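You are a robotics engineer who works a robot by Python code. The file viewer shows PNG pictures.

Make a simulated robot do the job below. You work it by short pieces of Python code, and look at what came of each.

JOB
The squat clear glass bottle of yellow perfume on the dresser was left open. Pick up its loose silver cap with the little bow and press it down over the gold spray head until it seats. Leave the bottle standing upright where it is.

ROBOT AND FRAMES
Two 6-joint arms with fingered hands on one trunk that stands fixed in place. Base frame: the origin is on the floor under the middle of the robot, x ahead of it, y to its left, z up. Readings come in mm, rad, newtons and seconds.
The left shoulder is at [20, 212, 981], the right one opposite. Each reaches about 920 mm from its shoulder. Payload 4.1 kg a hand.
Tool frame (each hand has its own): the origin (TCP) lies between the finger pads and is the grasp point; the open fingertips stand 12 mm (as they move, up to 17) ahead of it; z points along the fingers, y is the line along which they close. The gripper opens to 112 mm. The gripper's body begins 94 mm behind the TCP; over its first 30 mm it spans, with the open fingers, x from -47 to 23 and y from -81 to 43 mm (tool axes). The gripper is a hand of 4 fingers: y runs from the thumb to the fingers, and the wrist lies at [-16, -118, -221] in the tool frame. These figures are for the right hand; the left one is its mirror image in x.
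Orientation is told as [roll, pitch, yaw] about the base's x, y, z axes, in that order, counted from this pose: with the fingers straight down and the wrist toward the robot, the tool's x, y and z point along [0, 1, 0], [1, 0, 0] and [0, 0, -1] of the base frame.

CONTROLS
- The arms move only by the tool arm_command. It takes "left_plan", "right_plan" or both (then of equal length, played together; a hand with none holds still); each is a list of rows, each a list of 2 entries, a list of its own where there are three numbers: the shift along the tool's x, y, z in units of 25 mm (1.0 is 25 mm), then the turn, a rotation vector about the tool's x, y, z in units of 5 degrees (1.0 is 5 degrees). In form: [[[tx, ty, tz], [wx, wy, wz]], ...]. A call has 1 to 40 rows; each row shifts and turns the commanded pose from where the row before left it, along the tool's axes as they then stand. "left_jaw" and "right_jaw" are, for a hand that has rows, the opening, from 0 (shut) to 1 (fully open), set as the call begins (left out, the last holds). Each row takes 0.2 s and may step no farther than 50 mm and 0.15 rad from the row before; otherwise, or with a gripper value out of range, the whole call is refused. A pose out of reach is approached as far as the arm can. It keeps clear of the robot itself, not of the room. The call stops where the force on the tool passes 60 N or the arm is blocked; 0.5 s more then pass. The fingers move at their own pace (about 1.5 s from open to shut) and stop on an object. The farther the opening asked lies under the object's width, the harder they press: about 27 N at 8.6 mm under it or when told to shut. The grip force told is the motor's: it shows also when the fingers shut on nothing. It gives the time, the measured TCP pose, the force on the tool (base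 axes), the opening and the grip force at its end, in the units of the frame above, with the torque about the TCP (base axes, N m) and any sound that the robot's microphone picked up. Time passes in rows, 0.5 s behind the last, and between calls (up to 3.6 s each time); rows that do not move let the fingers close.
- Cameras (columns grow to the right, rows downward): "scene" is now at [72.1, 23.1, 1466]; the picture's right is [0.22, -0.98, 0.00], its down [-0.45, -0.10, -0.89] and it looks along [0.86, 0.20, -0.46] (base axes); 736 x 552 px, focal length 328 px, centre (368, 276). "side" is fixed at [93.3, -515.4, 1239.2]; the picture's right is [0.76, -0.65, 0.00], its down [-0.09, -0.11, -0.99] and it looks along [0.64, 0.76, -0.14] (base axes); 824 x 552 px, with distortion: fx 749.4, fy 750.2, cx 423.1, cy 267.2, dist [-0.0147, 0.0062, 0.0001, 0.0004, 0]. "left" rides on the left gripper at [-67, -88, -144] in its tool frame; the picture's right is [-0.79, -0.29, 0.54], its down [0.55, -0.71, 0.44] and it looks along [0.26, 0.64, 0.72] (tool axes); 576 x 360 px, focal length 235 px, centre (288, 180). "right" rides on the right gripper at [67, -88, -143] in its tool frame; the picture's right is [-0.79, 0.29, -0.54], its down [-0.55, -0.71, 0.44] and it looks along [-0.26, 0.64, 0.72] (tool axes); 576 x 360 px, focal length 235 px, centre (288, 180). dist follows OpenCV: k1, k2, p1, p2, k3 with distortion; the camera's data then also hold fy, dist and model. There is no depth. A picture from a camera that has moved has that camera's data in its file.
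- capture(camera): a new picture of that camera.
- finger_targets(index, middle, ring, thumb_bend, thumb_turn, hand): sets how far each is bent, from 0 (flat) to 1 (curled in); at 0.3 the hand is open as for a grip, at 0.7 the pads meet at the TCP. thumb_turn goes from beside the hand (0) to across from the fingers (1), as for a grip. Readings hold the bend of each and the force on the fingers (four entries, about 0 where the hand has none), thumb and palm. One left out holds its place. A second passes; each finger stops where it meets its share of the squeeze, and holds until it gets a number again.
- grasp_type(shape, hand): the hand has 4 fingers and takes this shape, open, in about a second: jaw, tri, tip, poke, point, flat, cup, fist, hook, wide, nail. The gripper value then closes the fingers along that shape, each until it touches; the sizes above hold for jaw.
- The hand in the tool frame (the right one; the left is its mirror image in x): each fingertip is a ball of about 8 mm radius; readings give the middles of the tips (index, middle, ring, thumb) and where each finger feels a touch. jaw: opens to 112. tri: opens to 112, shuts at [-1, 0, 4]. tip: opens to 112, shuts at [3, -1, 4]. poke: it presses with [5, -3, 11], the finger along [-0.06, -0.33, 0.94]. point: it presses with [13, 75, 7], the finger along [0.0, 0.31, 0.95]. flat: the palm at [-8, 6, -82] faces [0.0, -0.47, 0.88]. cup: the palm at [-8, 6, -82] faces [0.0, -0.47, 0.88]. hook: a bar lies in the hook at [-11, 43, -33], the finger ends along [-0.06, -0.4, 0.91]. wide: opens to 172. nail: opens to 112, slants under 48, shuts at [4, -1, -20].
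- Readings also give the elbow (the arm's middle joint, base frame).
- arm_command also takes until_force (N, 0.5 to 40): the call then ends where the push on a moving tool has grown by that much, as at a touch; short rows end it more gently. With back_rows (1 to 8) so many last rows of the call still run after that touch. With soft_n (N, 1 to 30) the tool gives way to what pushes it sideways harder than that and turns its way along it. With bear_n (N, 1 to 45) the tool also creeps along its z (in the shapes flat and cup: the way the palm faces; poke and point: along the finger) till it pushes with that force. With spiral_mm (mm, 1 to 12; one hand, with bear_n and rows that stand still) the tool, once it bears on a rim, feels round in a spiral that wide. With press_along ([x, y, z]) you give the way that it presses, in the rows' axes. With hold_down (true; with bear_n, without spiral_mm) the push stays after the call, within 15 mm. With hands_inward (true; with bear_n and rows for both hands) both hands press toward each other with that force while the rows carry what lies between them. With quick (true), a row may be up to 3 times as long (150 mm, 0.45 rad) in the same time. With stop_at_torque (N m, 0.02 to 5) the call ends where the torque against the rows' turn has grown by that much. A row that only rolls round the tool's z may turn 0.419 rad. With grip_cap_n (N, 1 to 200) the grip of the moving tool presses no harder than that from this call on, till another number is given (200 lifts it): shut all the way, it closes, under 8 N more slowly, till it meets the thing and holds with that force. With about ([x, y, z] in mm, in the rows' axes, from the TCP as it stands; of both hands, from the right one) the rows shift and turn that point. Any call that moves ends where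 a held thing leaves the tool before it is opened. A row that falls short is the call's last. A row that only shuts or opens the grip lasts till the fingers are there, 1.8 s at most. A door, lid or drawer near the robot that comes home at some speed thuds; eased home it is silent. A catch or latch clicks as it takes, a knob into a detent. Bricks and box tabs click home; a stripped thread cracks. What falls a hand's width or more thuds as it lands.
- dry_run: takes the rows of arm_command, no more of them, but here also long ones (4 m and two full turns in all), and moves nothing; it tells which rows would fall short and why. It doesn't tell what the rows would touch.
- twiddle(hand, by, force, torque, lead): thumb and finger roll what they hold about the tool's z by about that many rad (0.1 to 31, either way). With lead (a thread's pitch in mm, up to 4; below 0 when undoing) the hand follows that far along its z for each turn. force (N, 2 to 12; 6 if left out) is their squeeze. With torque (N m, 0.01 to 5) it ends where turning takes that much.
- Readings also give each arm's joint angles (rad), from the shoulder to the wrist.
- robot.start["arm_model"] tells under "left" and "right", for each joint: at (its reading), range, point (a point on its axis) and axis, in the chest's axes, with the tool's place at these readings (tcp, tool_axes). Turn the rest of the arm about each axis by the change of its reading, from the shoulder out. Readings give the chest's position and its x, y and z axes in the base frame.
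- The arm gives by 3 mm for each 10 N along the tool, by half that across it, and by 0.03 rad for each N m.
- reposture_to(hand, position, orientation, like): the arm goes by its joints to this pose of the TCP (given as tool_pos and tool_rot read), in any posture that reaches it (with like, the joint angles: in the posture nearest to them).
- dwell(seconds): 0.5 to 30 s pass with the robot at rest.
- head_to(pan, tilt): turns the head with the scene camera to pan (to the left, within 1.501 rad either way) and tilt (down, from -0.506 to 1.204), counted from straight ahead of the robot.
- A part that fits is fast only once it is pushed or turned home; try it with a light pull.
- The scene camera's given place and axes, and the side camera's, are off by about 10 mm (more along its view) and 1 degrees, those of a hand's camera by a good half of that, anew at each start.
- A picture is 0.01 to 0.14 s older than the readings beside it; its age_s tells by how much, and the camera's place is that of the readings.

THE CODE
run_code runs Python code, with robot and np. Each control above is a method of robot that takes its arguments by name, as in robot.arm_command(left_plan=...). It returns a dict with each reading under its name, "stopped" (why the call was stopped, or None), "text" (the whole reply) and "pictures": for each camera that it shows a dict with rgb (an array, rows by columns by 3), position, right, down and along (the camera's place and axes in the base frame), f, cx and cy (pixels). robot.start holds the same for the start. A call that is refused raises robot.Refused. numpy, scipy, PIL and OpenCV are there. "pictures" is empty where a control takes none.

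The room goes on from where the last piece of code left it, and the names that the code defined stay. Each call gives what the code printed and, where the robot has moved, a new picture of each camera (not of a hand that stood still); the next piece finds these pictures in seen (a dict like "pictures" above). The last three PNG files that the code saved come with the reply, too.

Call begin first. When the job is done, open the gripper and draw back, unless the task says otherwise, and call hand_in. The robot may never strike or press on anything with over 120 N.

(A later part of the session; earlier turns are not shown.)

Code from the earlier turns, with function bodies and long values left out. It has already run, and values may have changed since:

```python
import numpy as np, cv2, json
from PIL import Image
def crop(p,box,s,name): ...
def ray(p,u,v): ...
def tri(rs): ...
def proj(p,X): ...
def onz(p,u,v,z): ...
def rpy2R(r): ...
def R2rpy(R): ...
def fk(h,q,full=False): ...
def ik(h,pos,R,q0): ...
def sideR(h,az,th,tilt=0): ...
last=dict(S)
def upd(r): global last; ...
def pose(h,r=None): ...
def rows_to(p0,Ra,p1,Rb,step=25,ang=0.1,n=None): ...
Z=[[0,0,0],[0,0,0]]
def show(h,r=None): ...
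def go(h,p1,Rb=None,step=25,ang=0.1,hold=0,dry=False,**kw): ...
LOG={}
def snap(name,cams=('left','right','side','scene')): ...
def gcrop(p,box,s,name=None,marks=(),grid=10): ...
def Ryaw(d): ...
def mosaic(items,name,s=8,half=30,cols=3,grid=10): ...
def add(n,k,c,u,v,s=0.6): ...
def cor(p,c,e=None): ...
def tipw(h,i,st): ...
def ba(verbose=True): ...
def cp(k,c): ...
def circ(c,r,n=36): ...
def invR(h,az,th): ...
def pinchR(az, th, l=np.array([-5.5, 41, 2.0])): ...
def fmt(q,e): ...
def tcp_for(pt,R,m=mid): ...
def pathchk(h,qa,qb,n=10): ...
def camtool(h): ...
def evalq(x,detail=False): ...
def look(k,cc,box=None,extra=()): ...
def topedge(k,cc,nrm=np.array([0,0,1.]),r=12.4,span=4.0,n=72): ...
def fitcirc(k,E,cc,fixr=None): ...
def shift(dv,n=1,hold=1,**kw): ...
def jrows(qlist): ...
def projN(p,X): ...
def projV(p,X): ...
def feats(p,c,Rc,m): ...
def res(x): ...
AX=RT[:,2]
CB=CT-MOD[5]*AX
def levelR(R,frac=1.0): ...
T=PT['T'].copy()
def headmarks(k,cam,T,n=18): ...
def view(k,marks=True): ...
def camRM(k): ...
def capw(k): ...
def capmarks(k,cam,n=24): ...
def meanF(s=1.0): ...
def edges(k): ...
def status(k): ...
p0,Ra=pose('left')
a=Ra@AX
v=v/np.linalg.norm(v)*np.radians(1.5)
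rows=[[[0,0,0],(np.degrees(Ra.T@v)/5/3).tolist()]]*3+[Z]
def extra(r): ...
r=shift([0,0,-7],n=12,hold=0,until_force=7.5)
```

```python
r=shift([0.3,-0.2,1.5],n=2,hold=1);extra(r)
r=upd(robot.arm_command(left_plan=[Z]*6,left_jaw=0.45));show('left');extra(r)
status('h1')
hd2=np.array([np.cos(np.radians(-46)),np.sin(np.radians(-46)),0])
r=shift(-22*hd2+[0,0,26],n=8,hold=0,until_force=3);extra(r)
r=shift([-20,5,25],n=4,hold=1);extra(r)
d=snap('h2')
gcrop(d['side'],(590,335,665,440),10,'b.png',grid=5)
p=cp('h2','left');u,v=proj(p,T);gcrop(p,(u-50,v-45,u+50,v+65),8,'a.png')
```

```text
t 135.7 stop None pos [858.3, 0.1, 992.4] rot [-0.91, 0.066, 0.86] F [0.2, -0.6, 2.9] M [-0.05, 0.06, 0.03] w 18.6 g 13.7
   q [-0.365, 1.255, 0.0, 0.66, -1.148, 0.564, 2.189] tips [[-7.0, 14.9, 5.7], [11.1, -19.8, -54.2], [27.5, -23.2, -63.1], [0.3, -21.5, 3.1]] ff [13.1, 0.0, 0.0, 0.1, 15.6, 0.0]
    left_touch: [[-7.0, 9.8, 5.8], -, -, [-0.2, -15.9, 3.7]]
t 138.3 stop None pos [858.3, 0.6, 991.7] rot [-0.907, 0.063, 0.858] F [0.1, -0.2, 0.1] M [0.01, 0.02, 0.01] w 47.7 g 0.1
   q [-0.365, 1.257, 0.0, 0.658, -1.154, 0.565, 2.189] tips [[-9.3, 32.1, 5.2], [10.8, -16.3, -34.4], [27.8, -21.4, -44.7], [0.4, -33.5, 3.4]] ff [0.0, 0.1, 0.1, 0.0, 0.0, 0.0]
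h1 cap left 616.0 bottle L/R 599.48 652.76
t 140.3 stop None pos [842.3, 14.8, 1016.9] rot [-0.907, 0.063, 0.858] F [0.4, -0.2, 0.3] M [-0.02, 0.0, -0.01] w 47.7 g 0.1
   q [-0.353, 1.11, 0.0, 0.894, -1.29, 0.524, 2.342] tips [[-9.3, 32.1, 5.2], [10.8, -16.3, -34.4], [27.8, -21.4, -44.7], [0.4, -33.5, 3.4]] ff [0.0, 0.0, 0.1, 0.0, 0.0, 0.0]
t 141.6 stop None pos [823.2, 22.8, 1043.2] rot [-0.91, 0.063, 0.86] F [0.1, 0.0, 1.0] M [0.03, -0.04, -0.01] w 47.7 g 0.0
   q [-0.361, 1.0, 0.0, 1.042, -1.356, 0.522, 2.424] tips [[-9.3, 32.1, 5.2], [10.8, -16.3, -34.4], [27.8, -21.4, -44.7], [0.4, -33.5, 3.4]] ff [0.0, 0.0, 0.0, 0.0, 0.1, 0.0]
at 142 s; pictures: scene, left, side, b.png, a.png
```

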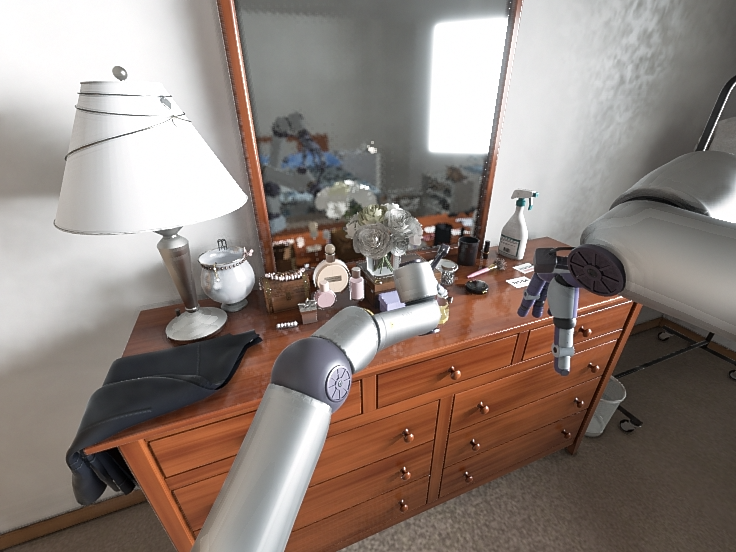

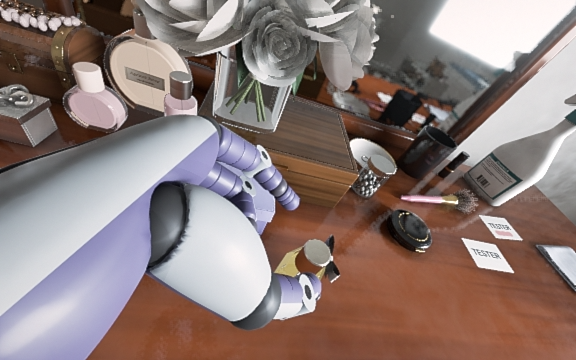

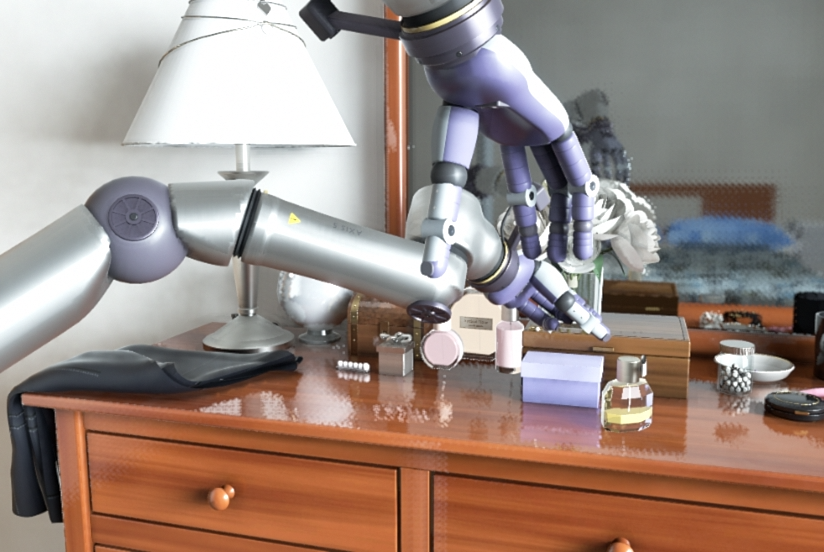

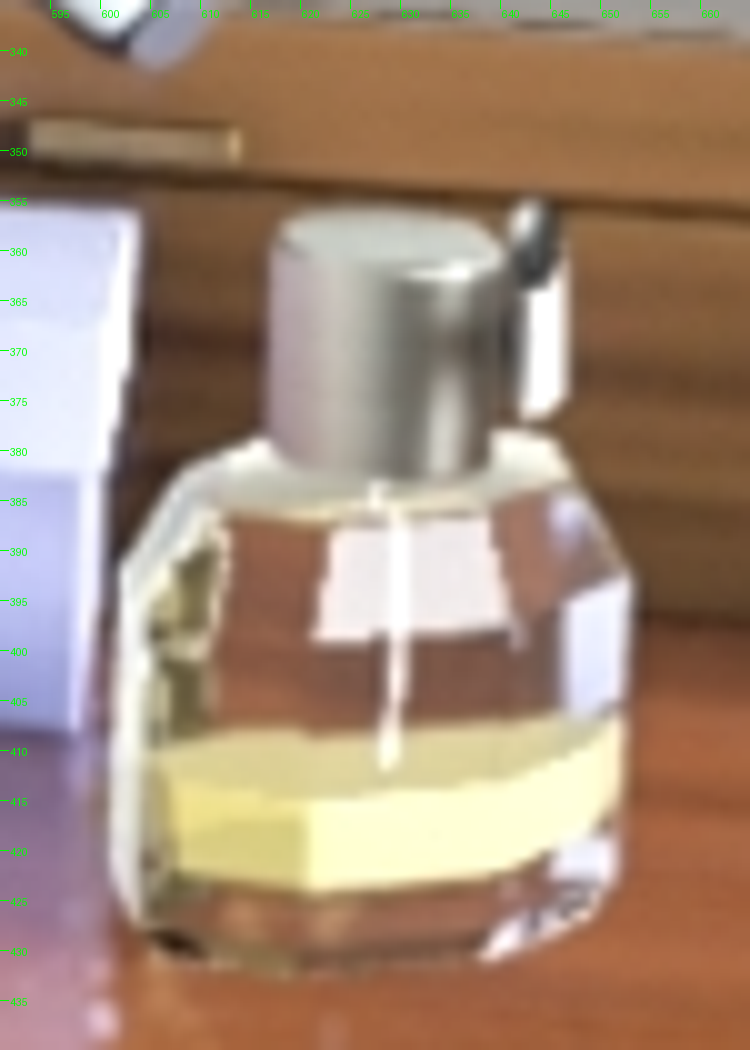

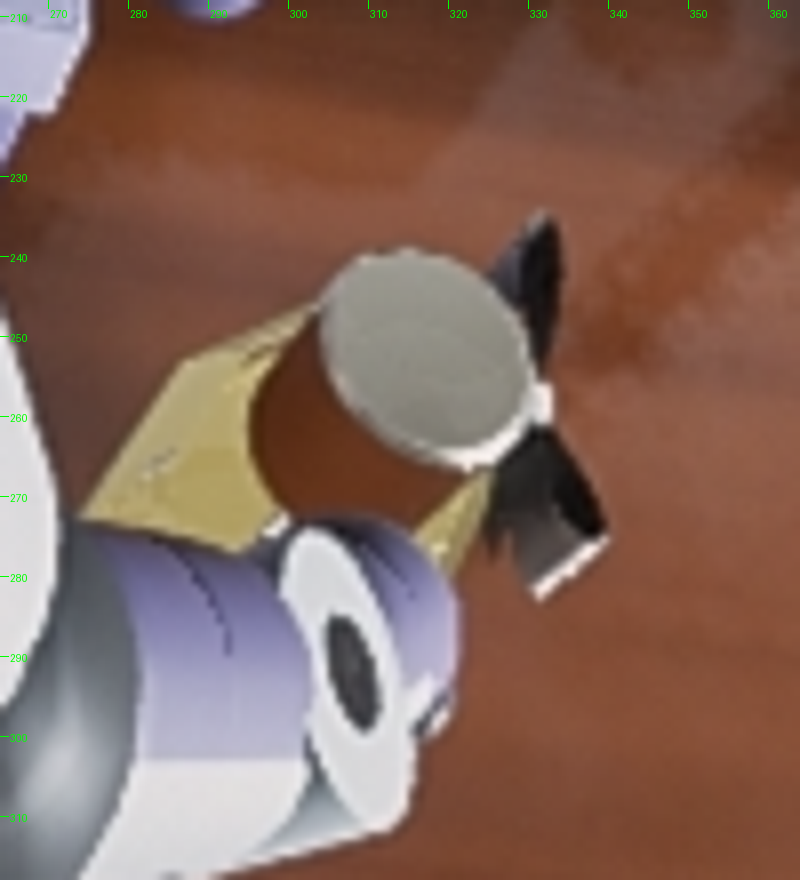

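```python
r=shift([-55,35,55],n=5,hold=0);extra(r)
Rh=Ryaw(5.3)
go('left',[480,225,1200],Rh,dry=True)
r=go('left',[480,225,1200],Rh,step=18,left_jaw=1.0,hold=2);extra(r)
r=upd(robot.dwell(seconds=3));extra(r)
d=snap('z')
A=LOG['a0']['side']['rgb'][170:460,180:824];B=d['side']['rgb'][170:460,180:824]
Image.fromarray(np.vstack([A,B])).resize((1288,1160),Image.BICUBIC).save('a.png')
A=LOG['a0']['scene']['rgb'][190:380,260:560];B=d['scene']['rgb'][190:380,260:560]
Image.fromarray(np.vstack([A,B])).resize((900,1140),Image.BICUBIC).save('b.png')
```

```text
t 143.0 stop None pos [768.2, 56.4, 1099.1] rot [-0.91, 0.063, 0.86] F [-0.4, 0.3, 0.4] M [-0.02, -0.02, -0.04] w 47.7 g 0.0
   q [-0.365, 0.744, 0.0, 1.353, -1.449, 0.517, 2.532] tips [[-9.3, 32.1, 5.2], [10.8, -16.3, -34.4], [27.8, -21.4, -44.7], [0.4, -33.5, 3.4]] ff [0.0, 0.1, 0.1, 0.0, 0.0, 0.0]
every row is in reach
left fingertips at the last pose, as now bent (base frame): [[513.0, 220.0, 1195.0], [463.0, 236.0, 1235.0], [457.0, 251.0, 1245.0], [446.0, 223.0, 1197.0]]
t 147.5 stop None pos [478.3, 226.7, 1201.2] rot [0.0, -0.003, 0.089] F [0.7, 0.2, -0.4] M [0.03, 0.0, 0.01] w 107.0 g 0.1
   q [-0.504, 0.103, 0.0, 1.543, -0.688, 1.131, 0.66] tips [[-12.1, 62.3, 3.9], [10.8, -16.3, -34.4], [27.8, -21.4, -44.7], [0.1, -64.9, 2.5]] ff [0.0, 0.0, 0.0, 0.1, 0.1, 0.0]
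at 151 s; pictures: scene, left, side, a.png, b.png
```

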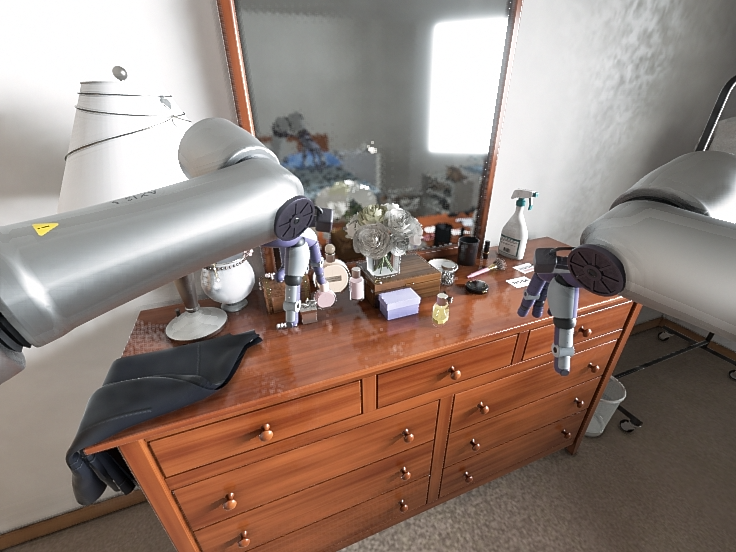

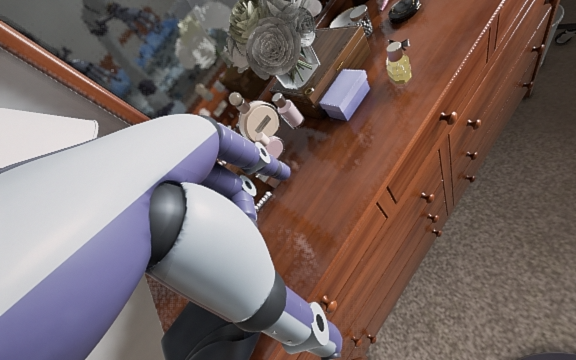

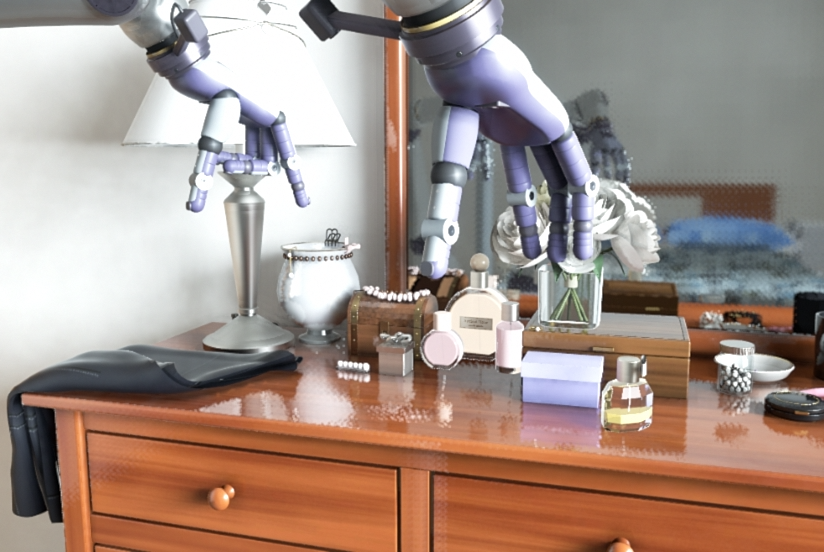

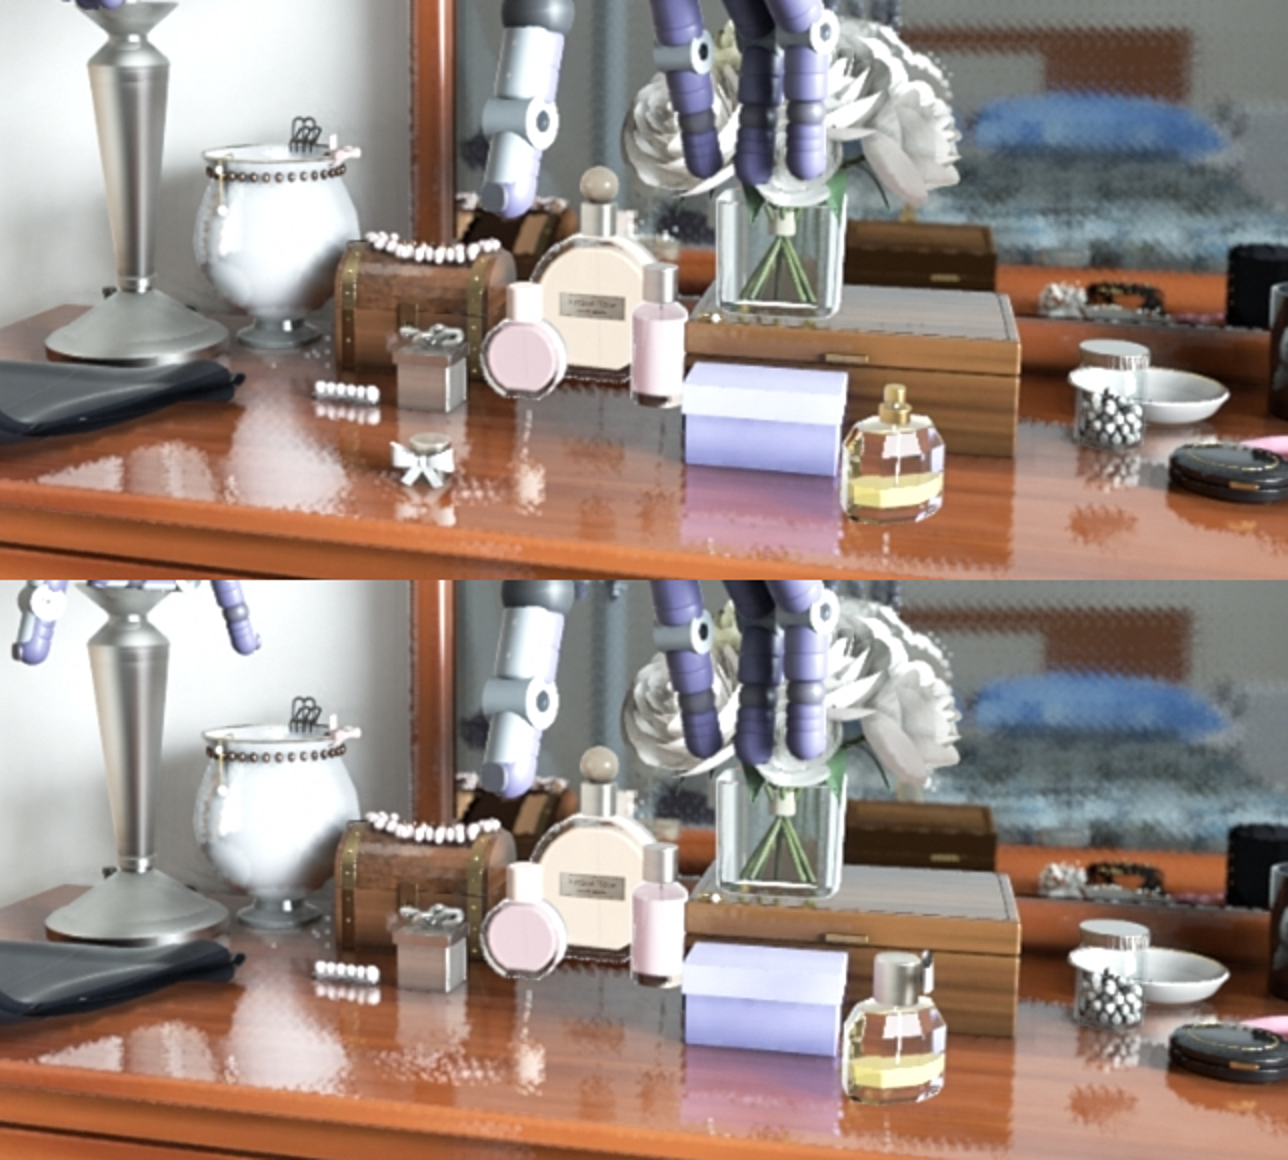

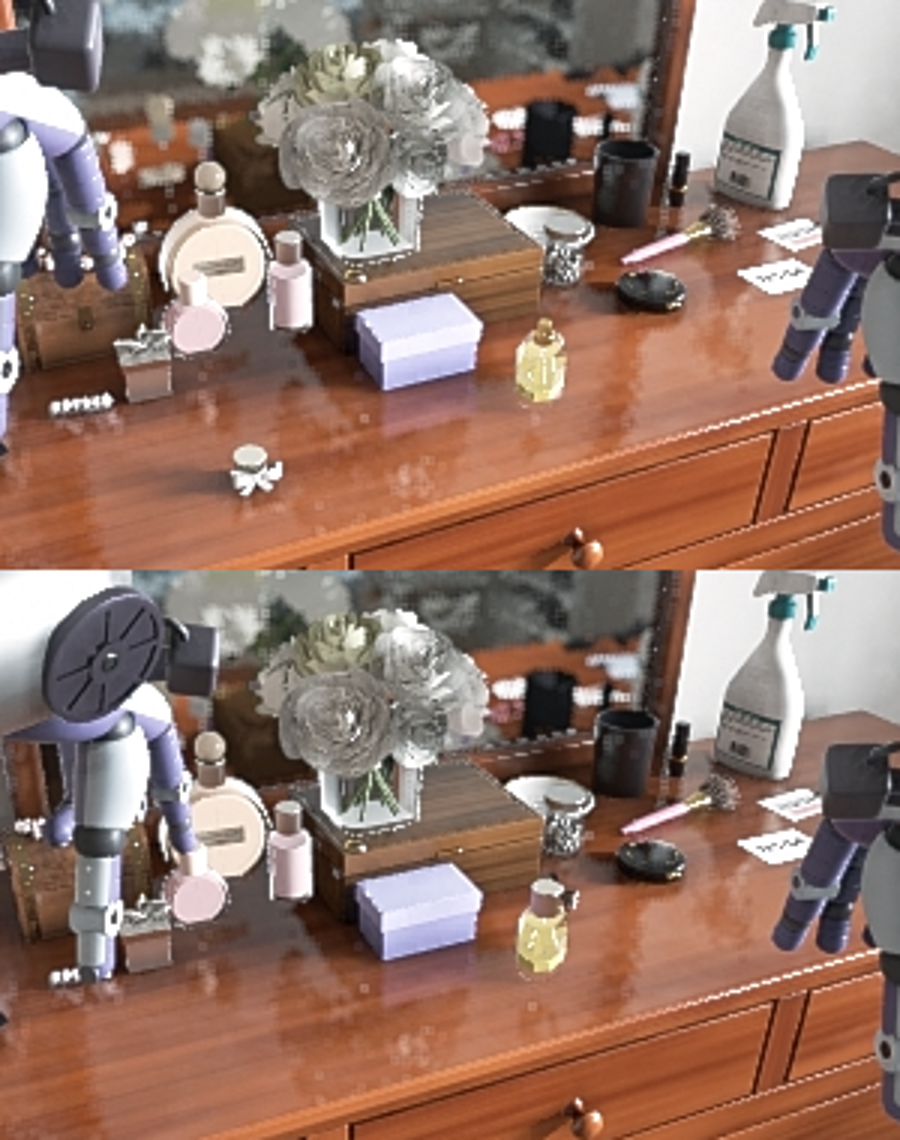

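Request:
hand_in()

```text
Handed in.
```

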